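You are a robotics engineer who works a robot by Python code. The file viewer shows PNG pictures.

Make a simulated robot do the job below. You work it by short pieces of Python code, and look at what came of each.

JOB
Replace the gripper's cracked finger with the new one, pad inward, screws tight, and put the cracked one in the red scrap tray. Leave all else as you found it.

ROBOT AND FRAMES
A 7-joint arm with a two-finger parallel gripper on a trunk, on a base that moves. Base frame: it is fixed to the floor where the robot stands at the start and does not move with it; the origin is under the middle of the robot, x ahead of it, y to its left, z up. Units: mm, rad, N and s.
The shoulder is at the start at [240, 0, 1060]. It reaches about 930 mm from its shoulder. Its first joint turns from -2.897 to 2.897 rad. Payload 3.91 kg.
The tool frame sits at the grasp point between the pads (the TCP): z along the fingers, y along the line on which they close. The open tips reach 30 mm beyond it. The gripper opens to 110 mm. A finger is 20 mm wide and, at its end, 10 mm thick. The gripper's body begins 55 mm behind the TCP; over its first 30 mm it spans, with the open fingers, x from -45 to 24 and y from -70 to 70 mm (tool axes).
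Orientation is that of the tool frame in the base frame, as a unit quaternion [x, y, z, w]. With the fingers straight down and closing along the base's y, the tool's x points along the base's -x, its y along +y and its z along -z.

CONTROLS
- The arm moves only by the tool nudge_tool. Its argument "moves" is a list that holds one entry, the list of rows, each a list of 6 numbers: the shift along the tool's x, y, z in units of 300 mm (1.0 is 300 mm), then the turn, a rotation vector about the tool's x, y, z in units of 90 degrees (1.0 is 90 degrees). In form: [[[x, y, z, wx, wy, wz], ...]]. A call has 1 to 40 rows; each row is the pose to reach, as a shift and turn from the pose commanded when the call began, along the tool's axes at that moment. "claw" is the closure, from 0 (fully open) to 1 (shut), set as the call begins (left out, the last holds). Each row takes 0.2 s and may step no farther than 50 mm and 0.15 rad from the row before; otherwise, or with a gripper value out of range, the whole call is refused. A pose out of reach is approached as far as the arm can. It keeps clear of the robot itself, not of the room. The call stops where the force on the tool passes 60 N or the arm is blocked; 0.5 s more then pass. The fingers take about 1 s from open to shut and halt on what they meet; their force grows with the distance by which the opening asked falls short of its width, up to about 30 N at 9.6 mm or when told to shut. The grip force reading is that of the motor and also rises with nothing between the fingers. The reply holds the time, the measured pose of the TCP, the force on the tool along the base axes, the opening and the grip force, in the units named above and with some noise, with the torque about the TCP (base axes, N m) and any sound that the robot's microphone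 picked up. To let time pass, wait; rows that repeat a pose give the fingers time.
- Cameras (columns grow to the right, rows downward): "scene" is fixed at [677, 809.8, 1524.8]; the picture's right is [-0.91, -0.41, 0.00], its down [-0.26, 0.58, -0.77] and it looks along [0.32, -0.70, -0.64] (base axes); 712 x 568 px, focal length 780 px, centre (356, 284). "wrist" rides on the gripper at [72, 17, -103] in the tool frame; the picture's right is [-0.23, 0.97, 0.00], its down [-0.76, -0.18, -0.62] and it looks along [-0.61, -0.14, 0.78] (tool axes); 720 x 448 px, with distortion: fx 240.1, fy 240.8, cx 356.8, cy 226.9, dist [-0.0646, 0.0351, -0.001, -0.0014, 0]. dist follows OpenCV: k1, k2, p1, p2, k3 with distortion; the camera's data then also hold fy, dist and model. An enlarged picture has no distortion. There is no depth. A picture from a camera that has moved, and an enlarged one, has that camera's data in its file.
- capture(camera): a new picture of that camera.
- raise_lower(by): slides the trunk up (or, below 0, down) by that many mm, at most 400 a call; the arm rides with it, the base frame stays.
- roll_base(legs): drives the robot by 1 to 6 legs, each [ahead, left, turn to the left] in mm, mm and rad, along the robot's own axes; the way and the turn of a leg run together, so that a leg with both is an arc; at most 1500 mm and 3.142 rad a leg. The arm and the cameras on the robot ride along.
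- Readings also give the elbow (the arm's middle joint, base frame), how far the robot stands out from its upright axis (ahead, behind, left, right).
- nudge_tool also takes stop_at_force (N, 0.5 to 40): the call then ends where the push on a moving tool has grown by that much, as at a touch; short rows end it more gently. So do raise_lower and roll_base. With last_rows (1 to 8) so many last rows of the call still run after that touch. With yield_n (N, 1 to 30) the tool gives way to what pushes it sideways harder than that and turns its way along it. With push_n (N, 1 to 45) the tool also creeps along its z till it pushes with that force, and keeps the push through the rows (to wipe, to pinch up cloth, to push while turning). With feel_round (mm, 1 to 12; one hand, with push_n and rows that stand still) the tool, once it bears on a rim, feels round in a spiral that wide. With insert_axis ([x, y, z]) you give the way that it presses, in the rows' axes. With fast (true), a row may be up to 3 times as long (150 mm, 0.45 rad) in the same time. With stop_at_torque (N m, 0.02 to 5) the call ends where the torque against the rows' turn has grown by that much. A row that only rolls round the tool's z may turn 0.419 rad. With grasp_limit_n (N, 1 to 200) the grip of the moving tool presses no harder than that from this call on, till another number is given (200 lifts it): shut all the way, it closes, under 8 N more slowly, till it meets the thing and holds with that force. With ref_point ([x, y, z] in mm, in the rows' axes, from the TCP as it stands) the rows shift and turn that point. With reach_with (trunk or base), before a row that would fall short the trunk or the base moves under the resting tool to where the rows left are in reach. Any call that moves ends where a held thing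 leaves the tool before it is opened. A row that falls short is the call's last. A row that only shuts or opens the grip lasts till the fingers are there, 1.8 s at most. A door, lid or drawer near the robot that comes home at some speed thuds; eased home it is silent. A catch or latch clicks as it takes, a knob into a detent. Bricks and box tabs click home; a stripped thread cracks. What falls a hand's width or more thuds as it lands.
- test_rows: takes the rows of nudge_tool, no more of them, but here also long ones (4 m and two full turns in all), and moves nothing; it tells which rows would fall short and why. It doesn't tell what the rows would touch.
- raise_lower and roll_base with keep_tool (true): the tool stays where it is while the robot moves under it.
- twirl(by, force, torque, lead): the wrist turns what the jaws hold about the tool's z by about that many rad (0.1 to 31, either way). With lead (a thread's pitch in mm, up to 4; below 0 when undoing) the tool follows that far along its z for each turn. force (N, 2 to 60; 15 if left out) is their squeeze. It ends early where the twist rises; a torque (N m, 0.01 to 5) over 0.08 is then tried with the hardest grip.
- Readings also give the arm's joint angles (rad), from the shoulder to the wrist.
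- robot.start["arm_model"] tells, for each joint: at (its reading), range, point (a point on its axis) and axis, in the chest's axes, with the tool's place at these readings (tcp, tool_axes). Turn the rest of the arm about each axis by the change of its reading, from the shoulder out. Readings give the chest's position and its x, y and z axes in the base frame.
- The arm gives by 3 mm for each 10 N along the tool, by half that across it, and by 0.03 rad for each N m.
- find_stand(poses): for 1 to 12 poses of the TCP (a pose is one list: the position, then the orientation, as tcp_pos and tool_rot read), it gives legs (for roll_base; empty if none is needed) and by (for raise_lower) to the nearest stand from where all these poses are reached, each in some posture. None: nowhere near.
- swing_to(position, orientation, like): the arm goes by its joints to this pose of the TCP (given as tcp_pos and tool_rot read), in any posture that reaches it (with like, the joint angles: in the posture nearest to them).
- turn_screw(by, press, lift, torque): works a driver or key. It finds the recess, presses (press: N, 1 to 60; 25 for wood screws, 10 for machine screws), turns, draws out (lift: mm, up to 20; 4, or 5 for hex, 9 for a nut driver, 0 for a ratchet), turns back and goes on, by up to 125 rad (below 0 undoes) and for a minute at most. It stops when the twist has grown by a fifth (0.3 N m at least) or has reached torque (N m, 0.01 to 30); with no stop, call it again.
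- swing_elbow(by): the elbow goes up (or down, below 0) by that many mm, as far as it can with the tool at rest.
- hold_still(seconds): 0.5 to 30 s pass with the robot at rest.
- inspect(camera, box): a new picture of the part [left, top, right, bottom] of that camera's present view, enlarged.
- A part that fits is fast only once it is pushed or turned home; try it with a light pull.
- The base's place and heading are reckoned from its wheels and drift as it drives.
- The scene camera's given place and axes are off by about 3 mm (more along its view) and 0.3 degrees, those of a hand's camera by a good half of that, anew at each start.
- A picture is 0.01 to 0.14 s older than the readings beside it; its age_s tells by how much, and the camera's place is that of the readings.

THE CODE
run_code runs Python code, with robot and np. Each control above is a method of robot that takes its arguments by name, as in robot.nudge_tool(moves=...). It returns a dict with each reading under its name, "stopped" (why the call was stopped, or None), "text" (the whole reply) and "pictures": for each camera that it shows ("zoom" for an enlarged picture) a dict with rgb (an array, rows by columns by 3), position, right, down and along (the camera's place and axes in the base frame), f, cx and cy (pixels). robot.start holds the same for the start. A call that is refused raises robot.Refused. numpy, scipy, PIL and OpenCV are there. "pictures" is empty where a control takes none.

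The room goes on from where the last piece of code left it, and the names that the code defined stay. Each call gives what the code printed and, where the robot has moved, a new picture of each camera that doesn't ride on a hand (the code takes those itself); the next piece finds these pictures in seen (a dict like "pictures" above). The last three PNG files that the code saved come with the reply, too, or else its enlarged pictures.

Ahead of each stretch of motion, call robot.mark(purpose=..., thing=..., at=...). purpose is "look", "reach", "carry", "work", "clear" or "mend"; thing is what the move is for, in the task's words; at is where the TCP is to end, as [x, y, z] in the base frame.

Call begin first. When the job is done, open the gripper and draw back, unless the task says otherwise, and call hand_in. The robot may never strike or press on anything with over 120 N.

Request:
begin()

```text
The code runs in /workdir/runs/start0.
t: 0.0
tcp_pos: [367.8, -520.8, 1020.0]
tool_rot: [0.001, 1.0, 0.0, 0.0]
force: [-0.3, 0.3, -0.7]
moment: [0.0, 0.04, 0.01]
gripper_width: 109.8
grip_force: 0.0
joint angles: [0.513, 1.847, 1.424, 1.56, 1.293, 1.714, 1.028]
elbow: [523.9, -200.5, 1163.1]
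trunk travel left (down, up): [-575.0, 107.0]
robot x, y, heading: [3.6, -1.5, 0.0]
stands out: [594.0, 340.0, 340.0, 591.0]
chest position: [139.8, -0.3, 1060.3]
chest axes: [[1.0, 0.0, 0.0], [0.0, 1.0, 0.0], [0.0, 0.0, 1.0]]
at 0 s; pictures: scene
```

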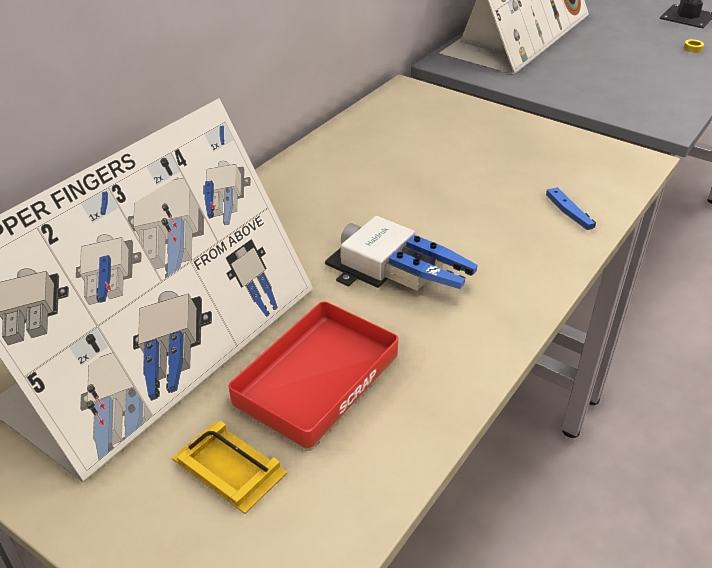

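```python
from PIL import Image
import json
print(robot.start.keys())
print(robot.start['text'])
print(robot.start['arm_model'])
def save(p,name):
    Image.fromarray(np.asarray(p['rgb']).astype(np.uint8)).save(name)
def zoom(cam,box,name):
    r=robot.inspect(camera=cam,box=box)
    p=r['pictures']['zoom']
    save(p,name)
    return p
z1=zoom('scene',[320,200,490,310],'z1.png')
z2=zoom('scene',[160,410,300,520],'z2.png')
z3=zoom('scene',[525,170,620,245],'z3.png')
for z in (z1,z2,z3):
    print({k:(v if k!='rgb' else v.shape) for k,v in z.items()})
print({k:(v if k!='rgb' else v.shape) for k,v in robot.start['pictures']['scene'].items()})
```

```text
dict_keys(['stopped', 'text', 't', 'tcp_pos', 'tool_rot', 'force', 'moment', 'gripper_width', 'grip_force', 'joint angles', 'elbow', 'trunk travel left (down, up)', 'robot x, y, heading', 'stands out', 'chest position', 'chest axes', 'pictures', 'arm_model'])
t: 0.0
tcp_pos: [367.8, -520.8, 1020.0]
tool_rot: [0.001, 1.0, 0.0, 0.0]
force: [-0.3, 0.3, -0.7]
moment: [0.0, 0.04, 0.01]
gripper_width: 109.8
grip_force: 0.0
joint angles: [0.513, 1.847, 1.424, 1.56, 1.293, 1.714, 1.028]
elbow: [523.9, -200.5, 1163.1]
trunk travel left (down, up): [-575.0, 107.0]
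robot x, y, heading: [3.6, -1.5, 0.0]
stands out: [594.0, 340.0, 340.0, 591.0]
chest position: [139.8, -0.3, 1060.3]
chest axes: [[1.0, 0.0, 0.0], [0.0, 1.0, 0.0], [0.0, 0.0, 1.0]]
{'at': [0.5126, 1.84691, 1.42419, 1.5605, 1.29294, 1.71444, 1.02835], 'range': [[-2.86234, 2.86234], [-1.15192, 2.16421], [-2.56563, 2.56563], [0.03491, 2.56563], [-2.86234, 2.86234], [-2.00713, 2.00713], [-3.00197, 3.00197]], 'point': [[100.0, 0.0, 100.0], [100.0, 0.0, 0.0], [190.6, -51.0, 29.4], [383.5, -199.6, 103.1], [354.4, -313.6, 129.2], [229.2, -521.0, 164.3], [229.2, -521.0, 94.3]], 'axis': [[0.0, 0.0, -1.0], [-0.4904, -0.8715, 0.0], [0.8385, -0.4718, 0.2727], [0.1634, -0.2596, -0.9518], [-0.5112, -0.8474, 0.1434], [0.8562, -0.5166, -0.0003], [-0.0004, -0.0001, -1.0]], 'slides': [False, False, False, False, False, False, False], 'tcp': [229.1, -521.0, -40.7], 'tool_axes': [[-1.0, 0.0005, 0.0004], [0.0005, 1.0, -0.0001], [-0.0004, -0.0001, -1.0]]}
{'position': array([ 677. ,  809.8, 1524.8]), 'right': array([-0.9115, -0.4112,  0.    ]), 'down': array([-0.2626,  0.5822, -0.7695]), 'along': array([ 0.3164, -0.7014, -0.6387]), 'f': 3268.0, 'cx': 150.8, 'cy': 405.5, 'age_s': 0.091, 'rgb': (568, 712, 3)}
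{'position': array([ 677. ,  809.8, 1524.8]), 'right': array([-0.9115, -0.4112,  0.    ]), 'down': array([-0.2626,  0.5822, -0.7695]), 'along': array([ 0.3164, -0.7014, -0.6387]), 'f': 3968.3, 'cx': 996.8, 'cy': -636.5, 'age_s': 0.091, 'rgb': (568, 712, 3)}
{'position': array([ 677. ,  809.8, 1524.8]), 'right': array([-0.9115, -0.4112,  0.    ]), 'down': array([-0.2626,  0.5822, -0.7695]), 'along': array([ 0.3164, -0.7014, -0.6387]), 'f': 5848.0, 'cx': -1266.6, 'cy': 857.3, 'age_s': 0.091, 'rgb': (568, 712, 3)}
{'position': array([ 677. ,  809.8, 1524.8]), 'right': array([-0.9115, -0.4112,  0.    ]), 'down': array([-0.2626,  0.5822, -0.7695]), 'along': array([ 0.3164, -0.7014, -0.6387]), 'f': 780.3, 'cx': 356.0, 'cy': 284.0, 'age_s': 0.091, 'rgb': (568, 712, 3)}
at 0 s; pictures: z1.png, z2.png, z3.png
```

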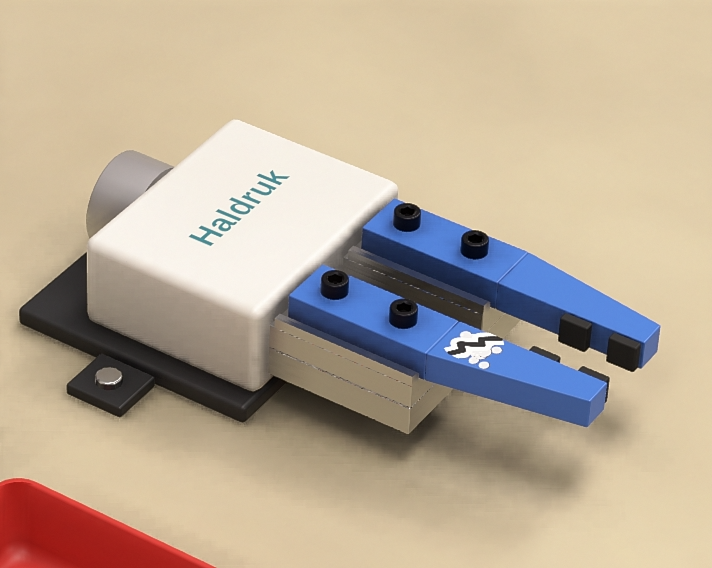

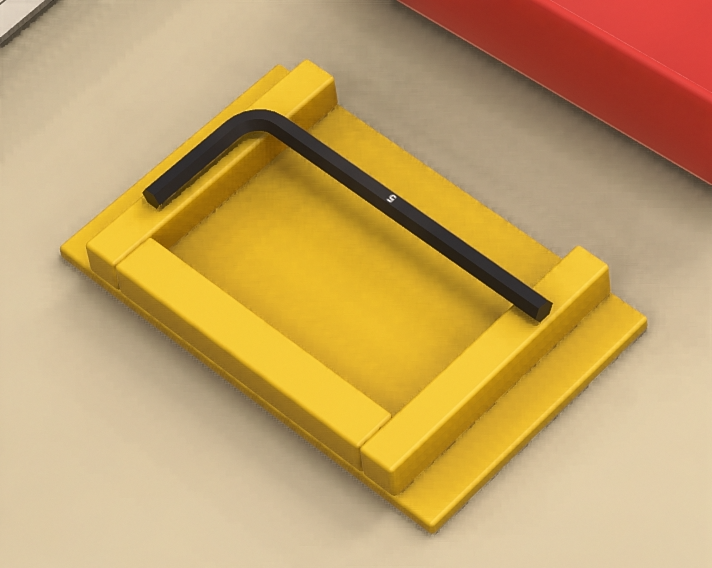

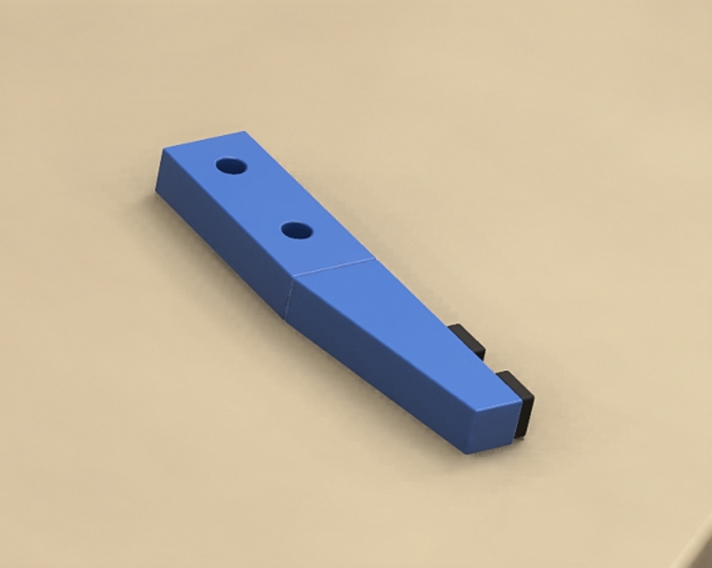

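```python
zoom('scene',[0,90,320,350],'z1.png')
zoom('scene',[0,260,260,490],'z2.png')
r=robot.capture(camera='wrist'); p=r['pictures']['wrist']; save(p,'z3.png')
print({k:(v if k!='rgb' else v.shape) for k,v in p.items()})
```

```text
{'position': array([ 297.1, -503.2, 1122. ]), 'right': array([2.286e-01, 9.735e-01, 5.000e-04]), 'down': array([ 0.7606, -0.1789,  0.6241]), 'along': array([ 0.6076, -0.1422, -0.7814]), 'f': 240.1, 'cx': 356.8, 'cy': 226.9, 'fy': 240.8, 'dist': array([-0.0646,  0.0351, -0.001 , -0.0014,  0.    ]), 'model': 'radial', 'age_s': 0.035, 'rgb': (448, 720, 3)}
at 0 s; pictures: z1.png, z2.png, z3.png
```

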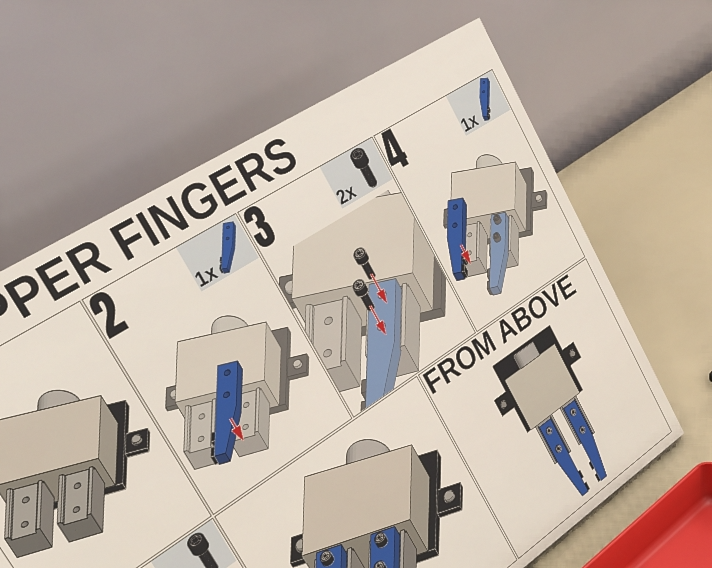

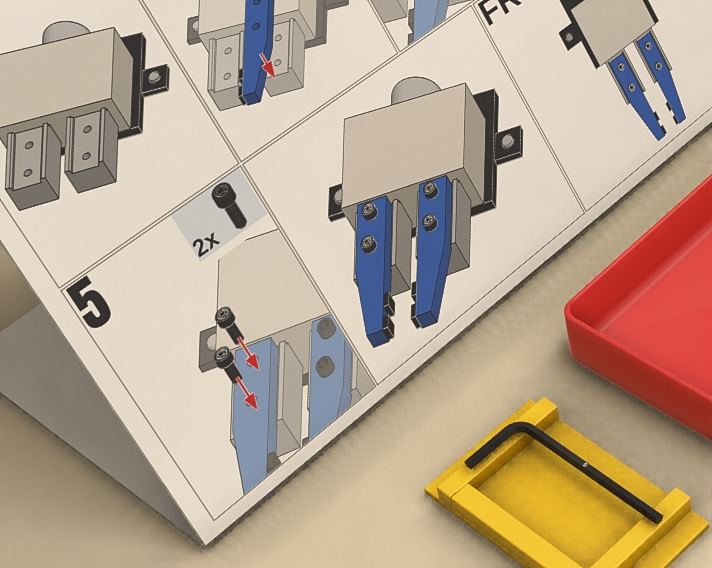

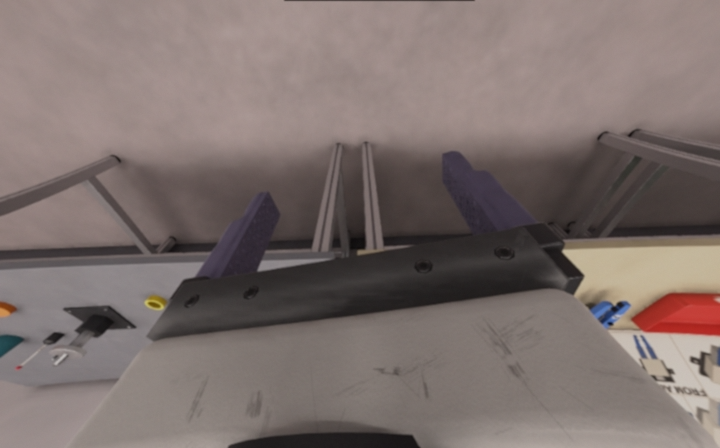

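```python
import cv2
from scipy.spatial.transform import Rotation as Rot, Slerp
np.set_printoptions(precision=2,suppress=True,linewidth=150)
def ray(p,u,v):
    if 'dist' in p and p.get('dist') is not None:
        K=np.array([[p['f'],0,p['cx']],[0,p.get('fy',p['f']),p['cy']],[0,0,1.]])
        x,y=cv2.undistortPointsIter(np.array([[[u,v]]],float),K,np.array(p['dist'],float),None,None,(cv2.TERM_CRITERIA_COUNT|cv2.TERM_CRITERIA_EPS,100,1e-9))[0,0]
    else:
        x=(u-p['cx'])/p['f']; y=(v-p['cy'])/p.get('fy',p['f'])
    d=np.array(p['along'])+x*np.array(p['right'])+y*np.array(p['down'])
    return np.array(p['position'],float),d/np.linalg.norm(d)
def onz(p,u,v,z):
    o,d=ray(p,u,v); return o+d*(z-o[2])/d[2]
def tri(*obs):
    A=np.zeros((3,3));b=np.zeros(3);rs=[]
    for p,u,v in obs:
        o,d=ray(p,u,v);M=np.eye(3)-np.outer(d,d);A+=M;b+=M@o;rs.append((o,M))
    X=np.linalg.solve(A,b)
    return X,[round(float(np.linalg.norm(M@(X-o))),2) for o,M in rs]
def proj(p,X):
    d=np.array(X,float)-np.array(p['position']);z=d@p['along'];x=d@p['right']/z;y=d@p['down']/z
    if 'dist' in p and p.get('dist') is not None:
        k1,k2,p1,p2,k3=p['dist'];r2=x*x+y*y;s=1+k1*r2+k2*r2**2+k3*r2**3
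        x,y=x*s+2*p1*x*y+p2*(r2+2*x*x),y*s+p1*(r2+2*y*y)+2*p2*x*y
    return np.array([p['cx']+p['f']*x,p['cy']+p.get('fy',p['f'])*y]).T
S=robot.start['pictures']['scene']; W0=p
print(tri((S,694,45),(W0,155,303)))
print(tri((S,679,157),(W0,358,252)))
print('leg foot',onz(S,571,434,0),onz(W0,366,144,0))
wa=zoom('wrist',[570,270,720,363],'z1.png')
wb=zoom('wrist',[300,215,420,290],'z2.png')
sb=zoom('scene',[620,120,712,200],'z3.png')
print({k:(v if k!='rgb' else v.shape) for k,v in wa.items()})
```

```text
(array([  679.66, -1108.03,   790.15]), [3.87, 3.87])
(array([ 644.13, -584.31,  774.8 ]), [10.51, 10.51])
leg foot [ 705.63 -552.48    0.  ] [ 694.02 -550.99    0.  ]
{'position': array([ 297.1, -503.2, 1122. ]), 'right': array([0.23, 0.97, 0.  ]), 'down': array([ 0.76, -0.18,  0.62]), 'along': array([ 0.61, -0.14, -0.78]), 'f': 1103.3, 'cx': -962.7, 'cy': -195.2, 'age_s': 0.035, 'rgb': (450, 720, 3)}
at 0 s; pictures: z1.png, z2.png, z3.png
```

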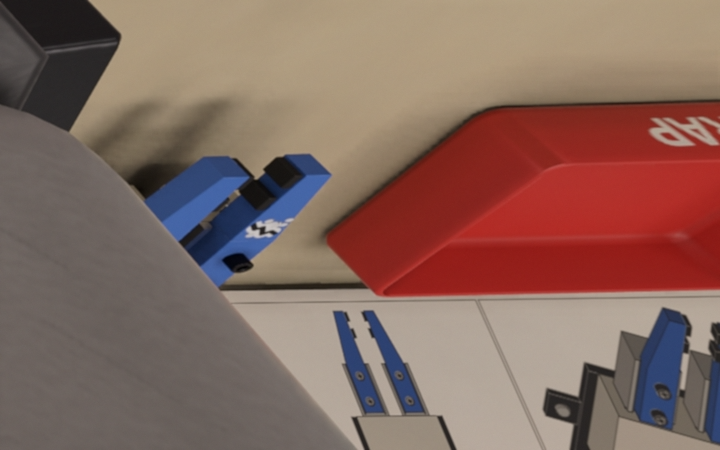

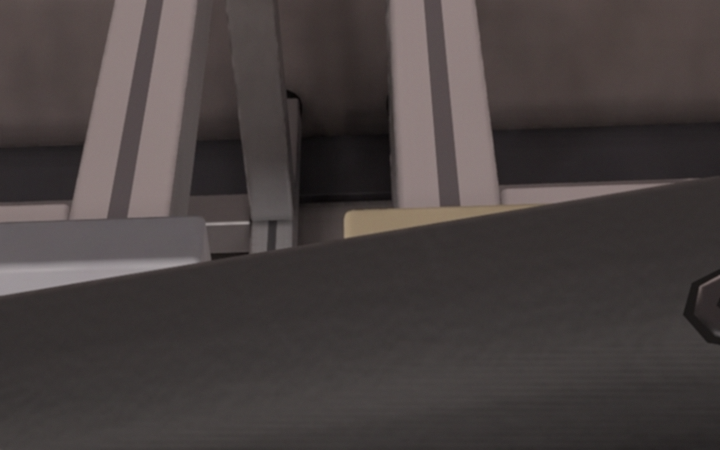

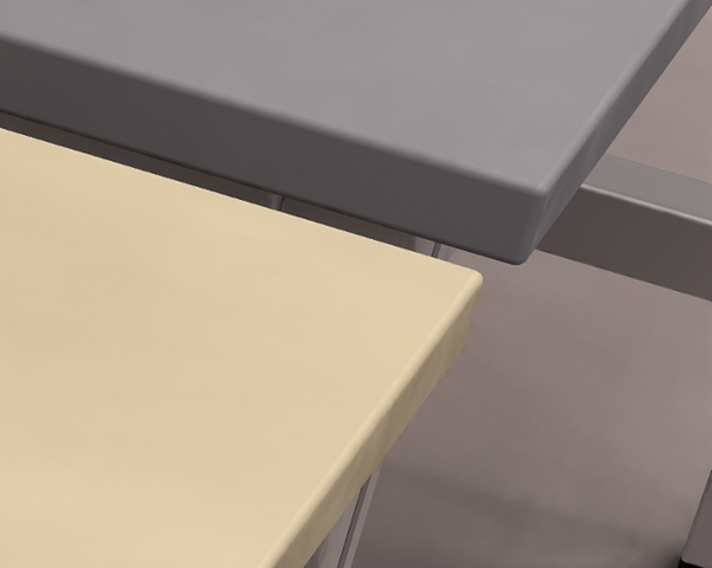

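```python
print('screw near tip',tri((z1,403,308),(wa,241,266)))
print('crack',tri((z1,474,346),(wa,265,229)))
print('tip top outer corner',tri((z1,590,401),(wa,331,175)))
print('tip bottom outer corner',tri((z1,587,426),(wa,312,154)))
print('tray corner',tri((S,398,338),(wa,545,167)))
print('table corner low',tri((sb,468,338),(wb,346,212)))
for zt in (790,800,810):
    print(zt)
    for n,(u,v) in dict(tc=(679,157),tb=(401,74),tf=(386,567),cardR=(313,290),cardL=(83,480),tl=(0,530)).items(): print('  ',n,onz(S,u,v,zt))
    print('  key',onz(z2,150,197,zt+17),onz(z2,255,108,zt+17),onz(z2,545,312,zt+17))
    print('  newf',onz(z3,231,165,zt+14),onz(z3,297,230,zt+14),onz(z3,498,407,zt+14))
    print('  screws',[onz(z1,u,v,zt+50) for u,v in ((334,279),(403,308),(406,211),(474,238))])
```

```text
screw near tip (array([959.37, -29.72, 832.37]), [3.56, 3.56])
crack (array([932.01, -26.2 , 827.68]), [3.24, 3.24])
tip top outer corner (array([887.12, -15.9 , 826.8 ]), [2.98, 2.98])
tip bottom outer corner (array([886.86, -15.39, 816.03]), [3.29, 3.29])
tray corner (array([931.95, 107.58, 811.49]), [2.11, 2.11])
table corner low (array([ 645.51, -583.48,  759.59]), [3.42, 3.42])
790
   tc [ 651.   -573.16  790.  ]
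   tb [1246.49 -691.44  790.  ]
   tf [826.01 404.64 790.  ]
   cardR [1092.62   41.21  790.  ]
   cardL [1179.83  446.55  790.  ]
   tl [1218.51  534.45  790.  ]
  key [1085.76  369.1   807.  ] [1078.05  337.44  807.  ] [988.87 360.05 807.  ]
  newf [ 827.14 -342.77  804.  ] [ 807.71 -322.67  804.  ] [ 753.6  -272.81  804.  ]
  screws [array([986.8 , -30.28, 840.  ]), array([959.37, -24.87, 840.  ]), array([978.28, -77.42, 840.  ]), array([950.93, -72.29, 840.  ])]
800
   tc [ 651.35 -554.34  800.  ]
   tb [1238.74 -671.01  800.  ]
   tf [823.98 410.15 800.  ]
   cardR [1086.96   51.67  800.  ]
   cardL [1172.99  451.49  800.  ]
   tl [1211.14  538.19  800.  ]
  key [1080.06  375.24  817.  ] [1072.47  344.02  817.  ] [984.52 366.32 817.  ]
  newf [ 825.06 -326.78  814.  ] [ 805.9  -306.96  814.  ] [ 752.54 -257.79  814.  ]
  screws [array([982.27, -18.01, 850.  ]), array([955.24, -12.69, 850.  ]), array([973.88, -64.47, 850.  ]), array([946.93, -59.41, 850.  ])]
810
   tc [ 651.71 -535.51  810.  ]
   tb [1230.99 -650.58  810.  ]
   tf [821.95 415.67 810.  ]
   cardR [1081.31   62.13  810.  ]
   cardL [1166.15  456.44  810.  ]
   tl [1203.77  541.94  810.  ]
  key [1074.37  381.38  827.  ] [1066.88  350.6   827.  ] [980.18 372.58 827.  ]
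  newf [ 822.97 -310.79  824.  ] [ 804.09 -291.25  824.  ] [ 751.48 -242.77  824.  ]
  screws [array([977.75,  -5.75, 860.  ]), array([951.12,  -0.5 , 860.  ]), array([969.48, -51.51, 860.  ]), array([942.93, -46.53, 860.  ])]
at 0 s; pictures: none, as the robot has not moved
```

```python
def zavg(cam,box,n=4):
    ps=[robot.inspect(camera=cam,box=[float(b) for b in box])['pictures']['zoom'] for i in range(n)]
    p=dict(ps[0]); p['rgb']=np.mean([np.asarray(q['rgb'],float) for q in ps],0)
    for k in ('position','right','down','along'): p[k]=np.mean([q[k] for q in ps],0)
    return p
def gam(p,name,g=0.55):
    a=(np.clip(np.asarray(p['rgb'],float)/255,0,1)**g*255).astype(np.uint8); Image.fromarray(a).save(name)
sA=zavg('scene',[385,235,445,283]); gam(sA,'z1.png')
sK1=zavg('scene',[172,415,240,469]); gam(sK1,'z2.png',0.7)
sK2=zavg('scene',[222,450,295,515]); gam(sK2,'z3.png',0.7)
print(sA['f'],sK1['f'])
```

```text
9233.4 8170.0
at 0 s; pictures: z1.png, z2.png, z3.png
```

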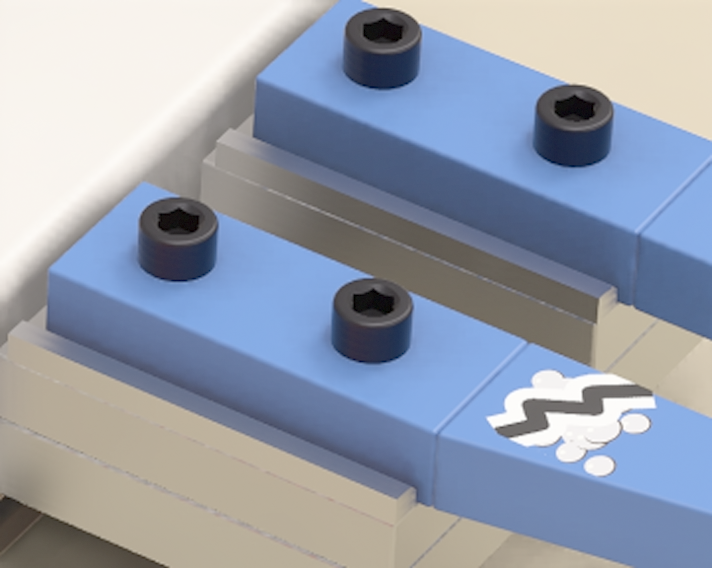

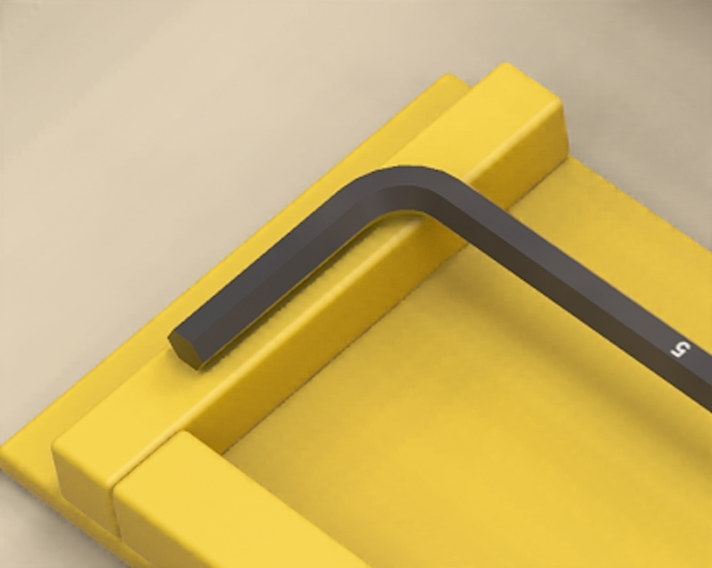

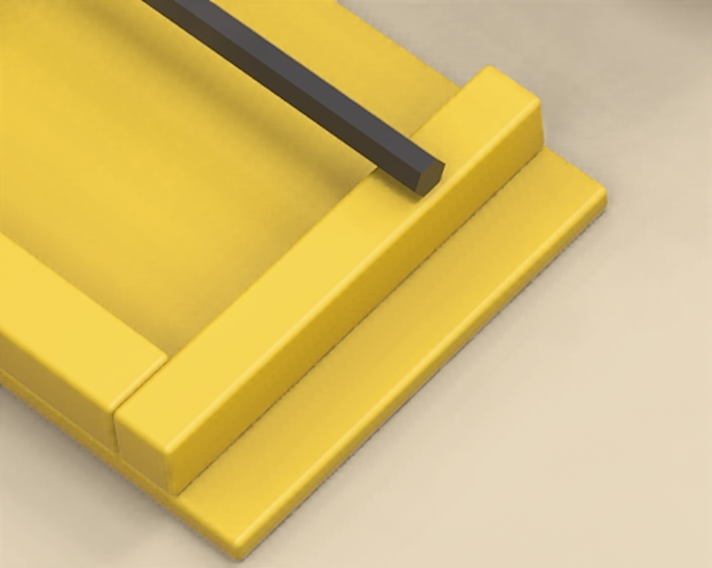

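```python
Z=np.array([0,0,1.])
def unit(a): a=np.array(a,float); return a/np.linalg.norm(a)
def height(p,top,bot,ztop):
    X=onz(p,*top,ztop)
    hs=np.arange(0,80,0.05); e=[np.linalg.norm(proj(p,X-Z*h)-bot) for h in hs]; i=np.argmin(e); return round(hs[i],2),round(e[i],1)
print('rail h',height(sK2,(172,453),(178,495),796),height(sK2,(541,100),(546,146),796),height(sK1,(563,103),(570,155),796))
print('plate h',height(sK2,(239,545),(241,562),786))
print('finger h',height(sA,(437,432),(433,505),827),height(sA,(640,234),(633,306),827))
print('body h',height(z1,(257,312),(258,390),827), 'carriage',height(z1,(414,374),(409,432),818))
kb=onz(sK1,186,351,798.5); ke=onz(sK2,431,177,798.5); print(kb,ke)
k1=onz(sK1,500,223,798.5); k2=onz(sK2,200,14,798.5); l=unit(ke-k1); print(k1,k2,l,np.degrees(np.arctan2(l[1],l[0])))
s=np.cross(l,Z); print(s,'len',(ke-kb)@l,'short',(kb-ke)@s)
for n,(p_,u,v) in dict(r1a=(sK1,563,103),r1b=(sK1,113,482),r2a=(sK2,488,66),r2b=(sK2,113,413),bar=(sK1,184,431),bar2=(sK2,165,356)).items():
    X=onz(p_,u,v,796); print(n,X,(X-kb)@l,(X-ke)@s)
sE=zavg('scene',[258,463,276,477.4])
im=(np.clip(sE['rgb']/255,0,1)**0.45*255).astype(np.uint8).copy()
for ph,col in ((0,(255,0,0)),(30,(0,255,0))):
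    for a in np.radians(np.arange(6)*60+ph):
        q=proj(sE,ke+2.887*(np.cos(a)*s+np.sin(a)*Z)); cv2.circle(im,(int(q[0]),int(q[1])),3,col,-1)
Image.fromarray(im).save('z1.png')
def ortho(p,c,half,res=0.05,e1=(0,-1,0),e2=(-1,0,0)):
    hx,hy=(half,half) if np.isscalar(half) else half
    a=np.arange(-hx,hx,res);b=np.arange(-hy,hy,res);A,B=np.meshgrid(a,b)
    X=np.array(c,float)+A.reshape(-1,1)*np.array(e1,float)+B.reshape(-1,1)*np.array(e2,float)
    q=proj(p,X).astype(np.float32)
    return cv2.remap(np.asarray(p['rgb'],np.float32),q[:,0].reshape(A.shape),q[:,1].reshape(A.shape),cv2.INTER_CUBIC)
A0=onz(sA,179,221,833);B0=onz(sA,373,302,833);print(A0,B0,np.linalg.norm(A0-B0))
gam({'rgb':np.hstack([ortho(sA,A0,8,0.04),ortho(sA,B0,8,0.04)])},'z2.png',0.45)
gam({'rgb':ortho(S,(950,50,800),(500,300),1.0)},'z3.png',1)
```

```text
rail h (np.float64(8.85), np.float64(1.0)) (np.float64(9.7), np.float64(0.3)) (np.float64(9.05), np.float64(1.6))
plate h (np.float64(3.55), np.float64(0.7))
finger h (np.float64(11.3), np.float64(0.9)) (np.float64(11.3), np.float64(0.9))
body h (np.float64(34.85), np.float64(3.0)) carriage (np.float64(26.0), np.float64(1.2))
[1089.89  364.38  798.5 ] [992.81 354.47 798.5 ]
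[1067.74  334.62  798.5 ] [1033.6   344.06  798.5 ] [-0.97  0.26  0.  ] 165.16575073844112
[ 0.26  0.97 -0.  ] len 91.3113426838515 short 34.439941873321814
r1a [1071.81  315.07  796.  ] 4.858122606466966 -17.861196021754097
r1b [1088.55  381.29  796.  ] 5.62382023620368 50.44143328136325
r2a [995.79 334.21 796.  ] 83.24558129822533 -18.819470111431826
r2b [1012.64  400.99  796.  ] 84.04896460514506 50.05299795587011
bar [1085.34  372.25  796.  ] 6.419052809361622 40.87436152100639
bar2 [1011.09  390.95  796.  ] 82.9773533429692 39.94730847387718
[989.67 -39.31 833.  ] [962.12 -33.97 833.  ] 28.05479077137685
at 0 s; pictures: z1.png, z2.png, z3.png
```

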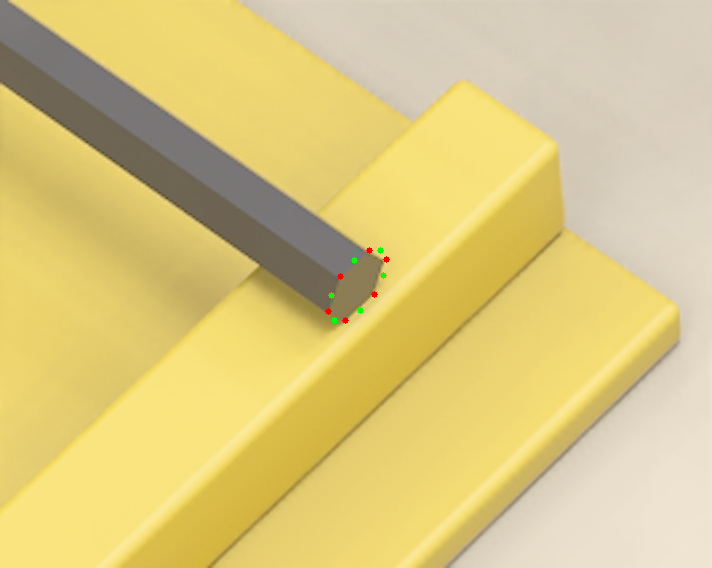

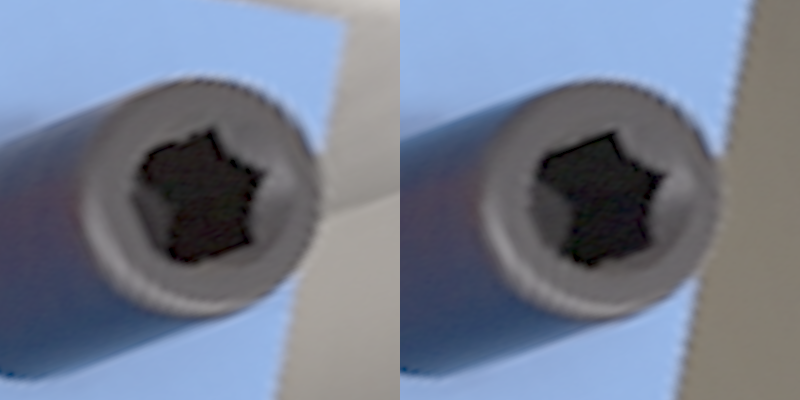

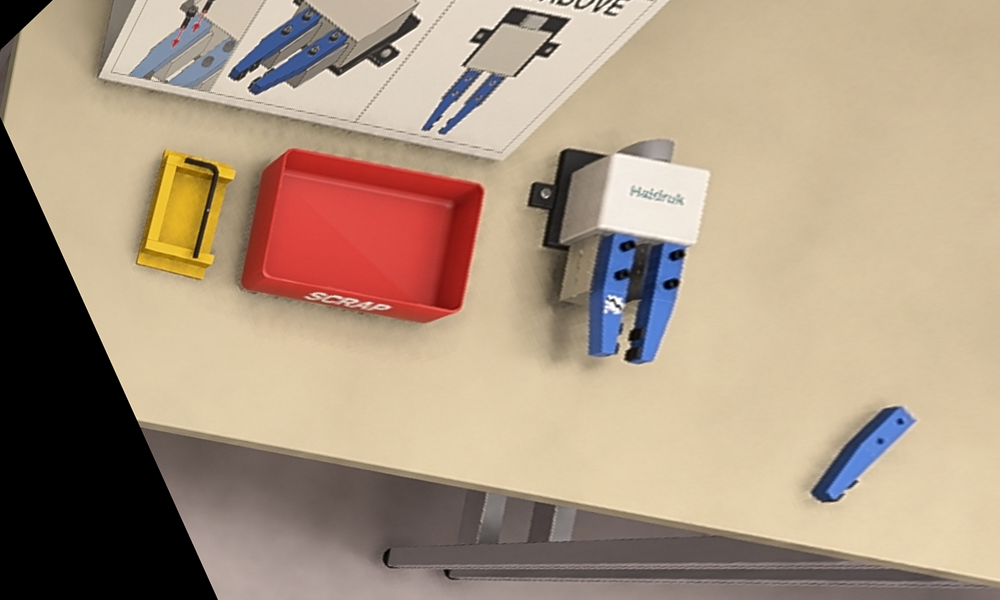

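```python
from scipy.optimize import least_squares
AM=robot.start['arm_model']; Q0=np.array(AM['at']); RNG=np.array(AM['range']); PT=np.array(AM['point']); AX=np.array([unit(a) for a in AM['axis']])
TCP0=np.array(AM['tcp']); RT0=Rot.from_matrix(np.array(AM['tool_axes']).T).as_matrix()
def fk(q,pts=False):
    R=np.eye(3);t=np.zeros(3);P=[]
    for i in range(7):
        P.append(R@PT[i]+t)
        Ri=Rot.from_rotvec(AX[i]*(q[i]-Q0[i])).as_matrix(); ti=PT[i]-Ri@PT[i]
        t=R@ti+t;R=R@Ri
    return (R@TCP0+t,R@RT0,np.array(P)) if pts else (R@TCP0+t,R@RT0)
def ik(pos,R,q0,chest):
    def f(q):
        p_,R_=fk(q); return np.r_[(p_+chest-pos)/100,Rot.from_matrix(R_@R.T).as_rotvec()*3,0.02*(q-q0)]
    r=least_squares(f,np.clip(q0,RNG[:,0]+1e-3,RNG[:,1]-1e-3),bounds=(RNG[:,0],RNG[:,1]))
    return r.x,np.linalg.norm(r.fun[:6])*100
def hd(deg): a=np.radians(deg); return np.array([np.cos(a),np.sin(a),0])
def Rtool(xdeg,tilt=0):
    # tool x horizontal with heading xdeg; z leans by tilt toward x cross Z
    x=hd(xdeg); s_=np.cross(x,Z); t=np.radians(tilt); z=-Z*np.cos(t)+s_*np.sin(t); return np.column_stack([x,np.cross(z,x),z])
def quat(R): return [float(a) for a in Rot.from_matrix(R).as_quat()]
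def L(a): return [float(x) for x in a]
poses=[]
Rk=Rtool(165.2,30); G=ke-45*l; poses.append(('key',G-25*Rk[:,2],Rk))
for h_ in (229,289,349):
    R_=Rtool(h_,-60); poses.append(('use%d'%h_,A0+Z*31+45*hd(h_)-25*R_[:,2],R_))
poses.append(('key',G-25*Rk[:,2],Rk))
poses.append(('screw',A0+Z*25,Rtool(169)))
poses.append(('new',np.array([828,-354,840.]),Rtool(136)))
poses.append(('tray',np.array([1000,190,830.]),Rtool(169)))
for dx,dy in ((180,0),(240,0),(240,100),(260,180)):
    chest=np.array([139.8+dx,dy,1060.3]); q=Q0.copy(); pp,RR=fk(q); pp=pp+chest; print(dx,dy)
    for n,p_,R_ in poses:
        sl=Slerp([0,1],Rot.from_matrix([RR,R_]))
        for t in np.linspace(0.1,1,10): q,e=ik(pp+(p_-pp)*t,sl(t).as_matrix(),q,chest)
        pp,RR=p_,R_; print('  ',n,q,round(e,1),'elbow',(fk(q,True)[2][3]+chest).round())
print(robot.find_stand(poses=[L(p_)+quat(R_) for n,p_,R_ in poses])['text'])
```

```text
180 0
   key [-0.85  1.85  2.22  1.2   1.61  1.12  3.  ] 1.0 elbow [ 674.  245. 1139.]
   use229 [-1.25  1.4   1.71  2.16  2.15  0.54  1.15] 0.0 elbow [566. 324. 995.]
   use289 [-0.7   1.34  1.66  2.06  2.86  1.7  -0.03] 0.0 elbow [709. 199. 975.]
   use349 [-0.16  1.69  1.98  1.22  2.04  2.01 -0.76] 0.0 elbow [ 780.   25. 1089.]
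   key [-0.95  1.27  1.29  1.2   2.48  1.65 -3.  ] 0.0 elbow [648. 262. 962.]
   screw [-0.15  0.84  0.26  1.35  2.86  2.01 -3.  ] 100.3 elbow [708.  33. 845.]
   new [ 0.45  0.67  0.25  1.56  2.86  2.01 -3.  ] 117.3 elbow [ 641. -117.  799.]
   tray [-0.76  1.02  0.77  1.28  2.41  2.01 -3.  ] 17.0 elbow [670. 202. 895.]
240 0
   key [-1.13  1.64  1.82  1.48  2.    1.4   2.96] 0.0 elbow [ 663.  311. 1078.]
   use229 [-1.42  0.9   1.56  2.34  2.17  0.98  1.48] 0.0 elbow [557. 273. 836.]
   use289 [-0.74  1.38  1.72  2.25  2.84  1.82 -0.14] 0.0 elbow [764. 211. 987.]
   use349 [-0.21  1.8   2.06  1.49  1.85  2.01 -0.97] 0.0 elbow [ 833.   44. 1127.]
   key [-1.12  1.16  1.26  1.48  2.56  1.77 -3.  ] 0.0 elbow [657. 285. 925.]
   screw [-0.24  0.58  0.31  1.74  2.86  2.01 -3.  ] 131.6 elbow [700.  43. 777.]
   new [ 0.48  0.48  0.22  1.82  2.86  2.01 -3.  ] 144.4 elbow [650. -98. 756.]
   tray [-0.96  0.95  0.9   1.52  2.32  2.01 -3.  ] 45.6 elbow [678. 234. 868.]
240 100
   key [-1.02  1.69  1.84  1.62  1.96  1.48  2.74] 0.0 elbow [ 695.  389. 1092.]
   use229 [-1.12  0.88  1.56  2.35  2.47  1.06  1.19] 0.0 elbow [631. 335. 830.]
   use289 [-0.43  1.33  1.66  2.08  2.84  1.95 -0.18] 0.0 elbow [811. 215. 972.]
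   use349 [ 0.07  1.8   2.15  1.25  1.72  2.01 -0.96] 0.0 elbow [ 832.   46. 1122.]
   key [-0.94  0.95  1.07  1.62  2.81  2.   -3.  ] 0.0 elbow [684. 326. 865.]
   screw [ 0.01  0.63  0.17  1.64  2.86  2.01 -3.  ] 149.2 elbow [720.  91. 790.]
   new [ 0.7   0.81  0.14  1.33  2.86  2.01 -3.  ] 138.4 elbow [693. -87. 837.]
   tray [-0.73  0.75  0.71  1.63  2.56  2.01 -3.  ] 86.1 elbow [692. 260. 815.]
260 180
   key [-0.94  1.72  1.86  1.76  1.92  1.55  2.54] 0.0 elbow [ 738.  449. 1102.]
   use229 [-0.87  0.9   1.57  2.35  2.68  1.15  0.95] 0.0 elbow [708. 374. 836.]
   use289 [-0.19  1.41  1.68  1.95  2.72  2.01 -0.32] 0.0 elbow [855. 212. 999.]
   use349 [ 0.3   1.79  2.25  1.06  1.58  2.01 -0.96] 0.0 elbow [ 832.   48. 1117.]
   key [-0.62  2.16  2.57  1.45  0.91  0.94 -3.  ] 123.8 elbow [ 768.  346. 1237.]
   screw [-0.17  2.16  2.57  1.52  0.16  0.8  -3.  ] 145.0 elbow [ 814.  214. 1237.]
   new [ 0.5   2.1   2.57  1.32  0.18  0.85 -3.  ] 145.3 elbow [ 777.    8. 1217.]
   tray [-0.52  2.16  2.57  1.57  0.43  0.85 -3.  ] 82.4 elbow [ 783.  319. 1237.]
legs: [[300.0, 0.0, 0.0]]
by: 0.0
at 0 s; pictures: scene
```

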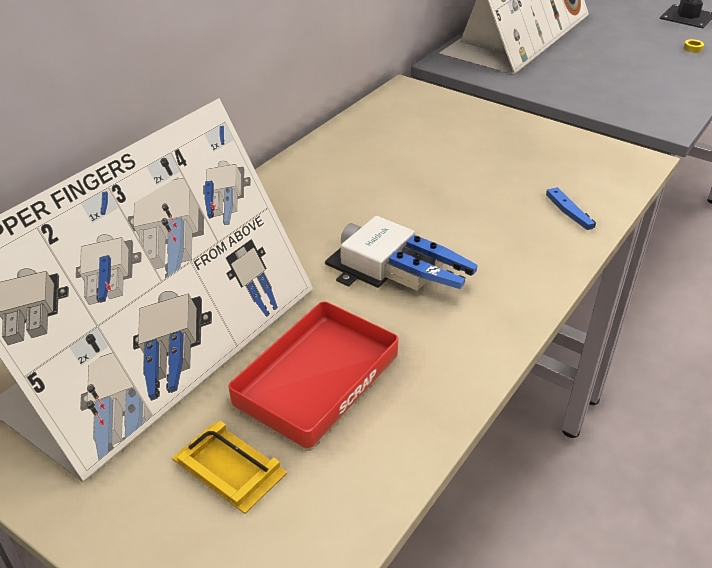

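```python
MID=RNG.mean(1);HALF=(RNG[:,1]-RNG[:,0])/2
def ik2(pos,R,q0,chest):
    def f(q):
        p_,R_=fk(q); return np.r_[(p_+chest-pos)/100,Rot.from_matrix(R_@R.T).as_rotvec()*3,0.02*(q-q0),0.02*((q-MID)/HALF)**6]
    r=least_squares(f,np.clip(q0,RNG[:,0]+1e-3,RNG[:,1]-1e-3),bounds=(RNG[:,0],RNG[:,1]))
    return r.x,np.linalg.norm(r.fun[:6])*100
poses=[]
Rk=Rtool(345.2,-30); G=ke-45*l
poses.append(('via',np.array([860,-130,960.]),Rtool(290)))
poses.append(('key',G-25*Rk[:,2],Rk))
for h_ in (349,289,229):
    R_=Rtool(h_+180,60); poses.append(('use%d'%h_,A0+Z*31+45*hd(h_)-25*R_[:,2],R_))
poses.append(('key',G-25*Rk[:,2],Rk))
poses.append(('screw',A0+Z*25,Rtool(349)))
poses.append(('screw90',A0+Z*25,Rtool(79)))
poses.append(('new',np.array([828,-354,840.]),Rtool(316)))
poses.append(('tray',np.array([1000,190,830.]),Rtool(349)))
for dx,dy,dz in ((220,0,0),(260,0,0),(260,-60,0),(260,0,90)):
    chest=np.array([139.8+dx,dy,1060.3+dz]); q=Q0.copy(); pp,RR=fk(q); pp=pp+chest; print(dx,dy,dz)
    for n,p_,R_ in poses:
        sl=Slerp([0,1],Rot.from_matrix([RR,R_])); ang=np.degrees(Rot.from_matrix(R_@RR.T).magnitude())
        for t in np.linspace(0.125,1,8): q,e=ik2(pp+(p_-pp)*t,sl(t).as_matrix(),q,chest)
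        pp,RR=p_,R_; print('  ',n,round(ang),q,round(e,1),'elbow',(fk(q,True)[2][3]+chest).round())
```

```text
220 0 0
   via 110 [-0.74  1.8   1.42  2.05  1.3   1.6  -0.11] 0.0 elbow [ 741.  211. 1146.]
   key 62 [-1.08  1.64  1.81  1.39  1.99  1.39 -0.15] 0.0 elbow [ 660.  301. 1075.]
   use349 177 [-0.11  1.9   2.25  1.41  1.7   1.85  2.2 ] 0.0 elbow [ 808.   10. 1157.]
   use289 60 [-0.57  1.91  2.01  2.19  2.51  1.52  2.53] 0.0 elbow [ 767.  159. 1166.]
   use229 60 [-1.09  2.08  1.99  2.28  2.86  0.27  3.  ] 43.8 elbow [ 638.  270. 1222.]
   key 106 [-0.86  2.16  2.57  1.38  2.86 -0.76  3.  ] 509.8 elbow [ 681.  225. 1237.]
   screw 30 [-0.38  2.16  2.57  1.51  2.86 -0.84  3.  ] 275.8 elbow [ 759.  100. 1237.]
   screw90 90 [-0.57  2.16  2.57  1.84  2.86 -0.27  2.29] 185.0 elbow [ 735.  155. 1237.]
   new 123 [ 0.28  2.16  2.57  1.68  2.86 -0.61  3.  ] 257.8 elbow [ 757. -106. 1237.]
   tray 33 [-0.71  2.16  2.57  1.36  2.86 -1.05  3.  ] 353.1 elbow [ 712.  190. 1237.]
260 0 0
   via 110 [-0.78  1.79  1.38  2.18  1.28  1.59 -0.2 ] 0.0 elbow [ 773.  221. 1147.]
   key 62 [-1.19  1.65  1.81  1.56  2.01  1.41 -0.2 ] 0.0 elbow [ 666.  321. 1081.]
   use349 177 [-0.14  1.95  2.24  1.57  1.65  1.86  2.09] 0.0 elbow [ 843.   20. 1174.]
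   use289 60 [-0.58  1.92  2.01  2.3   2.5   1.6   2.47] 0.0 elbow [ 805.  161. 1169.]
   use229 60 [-1.16  2.09  1.95  2.4   2.86  0.33  3.  ] 48.2 elbow [ 657.  279. 1228.]
   key 106 [-0.88  2.16  2.57  1.4   2.86 -0.78  3.  ] 513.7 elbow [ 716.  230. 1237.]
   screw 30 [-0.38  2.16  2.57  1.6   2.86 -0.78  3.  ] 280.6 elbow [ 799.   99. 1237.]
   screw90 90 [-0.6   2.16  2.57  1.96  2.86 -0.15  2.32] 185.9 elbow [ 771.  162. 1237.]
   new 123 [ 0.32  2.16  2.57  1.78  2.86 -0.49  3.  ] 251.4 elbow [ 792. -118. 1237.]
   tray 33 [-0.72  2.16  2.57  1.41  2.86 -1.06  3.  ] 359.3 elbow [ 749.  194. 1237.]
260 -60 0
   via 110 [-0.96  1.79  1.37  2.23  1.27  1.6  -0.07] 0.0 elbow [ 729.  207. 1145.]
   key 62 [-1.22  1.62  1.79  1.44  2.03  1.36 -0.06] 0.0 elbow [ 654.  267. 1070.]
   use349 177 [-0.3   1.96  2.2   1.67  1.74  1.85  2.11] 0.0 elbow [ 834.   13. 1177.]
   use289 60 [-0.77  1.92  2.01  2.37  2.6   1.52  2.52] 0.0 elbow [ 768.  156. 1170.]
   use229 60 [-1.29  2.15  1.96  2.36  2.86  0.16  3.  ] 63.7 elbow [ 618.  227. 1247.]
   key 106 [-0.94  2.16  2.57  1.32  2.86 -0.85  3.  ] 529.5 elbow [ 700.  184. 1237.]
   screw 30 [-0.47  2.16  2.57  1.54  2.86 -0.89  3.  ] 301.8 elbow [ 789.   67. 1237.]
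   screw90 90 [-0.72  2.16  2.57  1.96  2.86 -0.15  2.44] 185.9 elbow [ 749.  134. 1237.]
   new 123 [ 0.26  2.16  2.57  1.9   2.86 -0.38  3.  ] 272.8 elbow [ 800. -159. 1237.]
   tray 33 [-0.8   2.16  2.57  1.33  2.86 -1.15  3.  ] 378.1 elbow [ 732.  153. 1237.]
260 0 90
   via 110 [-0.76  1.7   1.59  2.22  1.48  1.47 -0.23] 0.0 elbow [ 782.  222. 1197.]
   key 62 [-1.15  1.53  1.93  1.49  2.12  1.31 -0.26] 0.0 elbow [ 678.  314. 1124.]
   use349 177 [-0.1   1.77  2.3   1.48  1.75  1.82  2.02] 0.0 elbow [ 858.   10. 1198.]
   use289 60 [-0.42  1.84  2.28  2.2   2.63  1.57  2.28] 0.0 elbow [ 833.  120. 1222.]
   use229 60 [-0.98  1.99  2.13  2.31  2.86  0.41  3.  ] 86.8 elbow [ 712.  262. 1280.]
   key 106 [-0.87  2.16  2.57  1.86  2.86  0.01  3.  ] 522.2 elbow [ 718.  228. 1327.]
   screw 30 [-0.37  2.16  2.57  1.92  2.86 -0.25  3.  ] 275.9 elbow [ 800.   96. 1327.]
   screw90 90 [-0.41  2.16  2.57  2.11  1.97  0.44  3.  ] 109.6 elbow [ 797.  107. 1327.]
   new 123 [ 0.34  2.16  2.57  2.02  2.86 -0.08  3.  ] 241.9 elbow [ 791. -122. 1327.]
   tray 33 [-0.73  2.16  2.57  1.72  2.86 -0.55  3.  ] 375.0 elbow [ 748.  195. 1327.]
at 0 s; pictures: none, as the robot has not moved
```

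```python
from scipy.interpolate import CubicSpline, PchipInterpolator
ST={'r':robot.start}
def upd(r,show=True):
    ST['r']=r
    if show:
        print('t',r['t'],'pos',np.array(r['tcp_pos']),'F',np.array(r['force']),'M',np.array(r['moment']),'w',r['gripper_width'],'gf',r['grip_force'],'stop',r['stopped'])
        print('   q',np.array(r['joint angles']),'chest',np.array(r['chest position']))
        known=('t:','tcp_pos','tool_rot','force:','moment:','gripper_width','grip_force','joint angles','elbow','trunk travel','robot x','stands out','chest ')
        ex=[x for x in r['text'].split('\n') if not x.startswith(known)]
        if ex: print('   ',ex)
    return r
def cur():
    r=ST['r']; return np.array(r['tcp_pos'],float),Rot.from_quat(r['tool_rot']).as_matrix()
def mark(purpose,thing,at): robot.mark(purpose=purpose,thing=thing,at=L(at))
mark('reach','hex key',G-25*Rk[:,2])
r=upd(robot.roll_base(legs=[[260,20,0]]))
print(r['text'])
r=robot.capture(camera='wrist'); W1=r['pictures']['wrist']; save(W1,'z1.png'); print(r['text'])
```

```text
t 2.2 pos [ 624.  -504.6 1018.9] F [-0.4  0.7 -0.3] M [0.03 0.02 0.  ] w 109.8 gf 0.0 stop None
   q [0.51 1.85 1.42 1.56 1.29 1.71 1.03] chest [ 397.2   18.9 1059.7]
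t: 2.2
tcp_pos: [624.0, -504.6, 1018.9]
tool_rot: [0.003, 1.0, 0.0, 0.0]
force: [-0.4, 0.7, -0.3]
moment: [0.03, 0.02, 0.0]
gripper_width: 109.8
grip_force: 0.0
joint angles: [0.513, 1.847, 1.424, 1.56, 1.293, 1.714, 1.028]
elbow: [781.5, -183.7, 1162.5]
trunk travel left (down, up): [-575.0, 107.0]
robot x, y, heading: [260.1, 18.7, -0.008]
stands out: [595.0, 340.0, 340.0, 591.0]
chest position: [397.2, 18.9, 1059.7]
chest axes: [[1.0, -0.0069, -0.0001], [0.0069, 1.0, 0.0001], [0.0001, -0.0001, 1.0]]
taken
at 2 s; pictures: scene, z1.png
```

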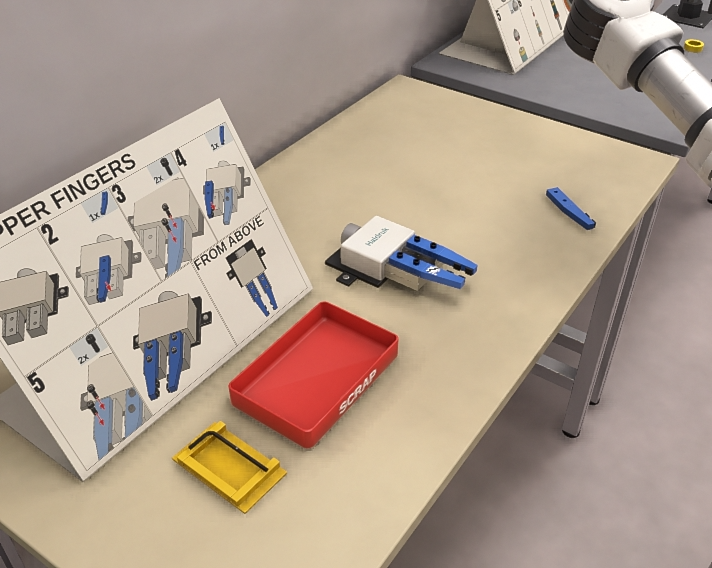

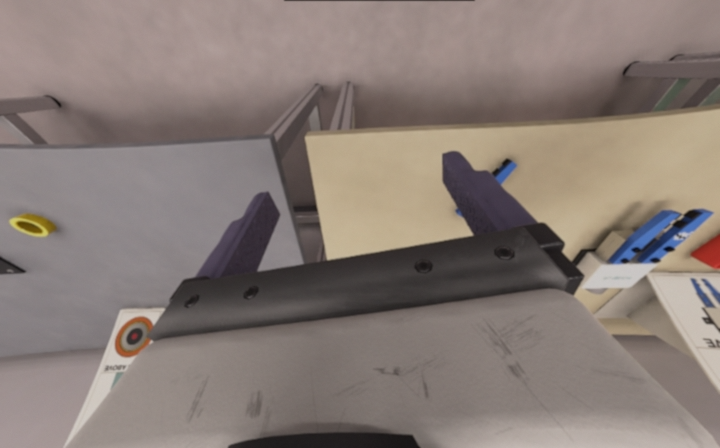

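```python
fa=zavg('wrist',[190,180,350,280]); gam(fa,'z1.png',0.6)
fb=zavg('wrist',[400,140,560,240]); gam(fb,'z2.png',0.6)
def rows_from(poses,ref=None,base=None):
    p0,R0=cur() if base is None else base
    rows=[];prev=np.zeros(3); ref=np.zeros(3) if ref is None else np.array(ref,float)
    for p_,R_ in poses:
        d=R0.T@((p_+R_@ref)-(p0+R0@ref)); w=Rot.from_matrix(R0.T@R_).as_rotvec(); n=np.linalg.norm(w)
        if n>2:
            w2=w*(n-2*np.pi)/n
            if np.linalg.norm(w2-prev)<np.linalg.norm(w-prev): w=w2
        prev=w; rows.append(L(d/300)+L(w/(np.pi/2)))
    return rows
def path(wps,vs=40,ws=0.12,ref=(0,0,0),base=None,nmin=3):
    """smooth path of the tool point ref through waypoints [(point, R)]; returns TCP poses"""
    p0,R0=cur() if base is None else base; ref=np.array(ref,float)
    P=[p0+R0@ref]+[np.array(w[0],float) for w in wps]; Rs=[R0]+[w[1] for w in wps]
    dt=[max(np.linalg.norm(P[i+1]-P[i])/vs,Rot.from_matrix(Rs[i+1]@Rs[i].T).magnitude()/ws,0.05) for i in range(len(wps))]
    T=np.r_[0,np.cumsum(dt)]; sp=PchipInterpolator(T,np.array(P)); sl=Slerp(T,Rot.from_matrix(Rs))
    tt=np.linspace(0,T[-1],600); RR=sl(tt); PP=sp(tt)-RR.apply(ref)
    c=np.maximum(np.linalg.norm(np.diff(PP,axis=0),axis=1)/vs,(RR[1:]*RR[:-1].inv()).magnitude()/ws)+1e-9; C=np.r_[0,np.cumsum(c)]
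    n=nmin
    while True:
        k=np.arange(n)+0.5; v=np.minimum(1,np.minimum(k/2.0,(n-k)/3.0))
        if v.sum()>=C[-1]: break
        n+=1
    ts=np.clip(np.interp(np.cumsum(v)/v.sum()*C[-1],C,tt),0,T[-1])
    return [(sp(t)-sl(t).apply(ref),sl(t).as_matrix()) for t in ts]
def go(wps,vs=40,ws=0.12,ref=(0,0,0),test=False,nmin=3,hold=0,show=True,**kw):
    ps=path(wps,vs,ws,ref,nmin=nmin); rows=rows_from(ps); rows+= [rows[-1]]*hold
    if test: print(len(rows),robot.test_rows(moves=[rows])['text']); return ps
    return upd(robot.nudge_tool(moves=[rows],**kw),show)
GP=np.array([0,0,25.])
wp=[(np.array([850,-130,960.]),Rtool(270,-8)),(G-70*Rk[:,2],Rk)]
ps=go(wp,vs=48,ws=0.14,ref=GP,test=True)
p0,R0=cur()
for k in ('position','right','down','along'): print(k, np.round(R0.T@(W1[k]-(p0 if k=='position' else 0)),4).tolist())
```

```text
24 every row is in reach
position [73.1085, 17.8617, -103.5]
right [-0.2283, 0.9736, 0.0]
down [-0.7617, -0.1785, -0.6229]
along [-0.6066, -0.1422, 0.7823]
at 2 s; pictures: scene, z1.png, z2.png
```

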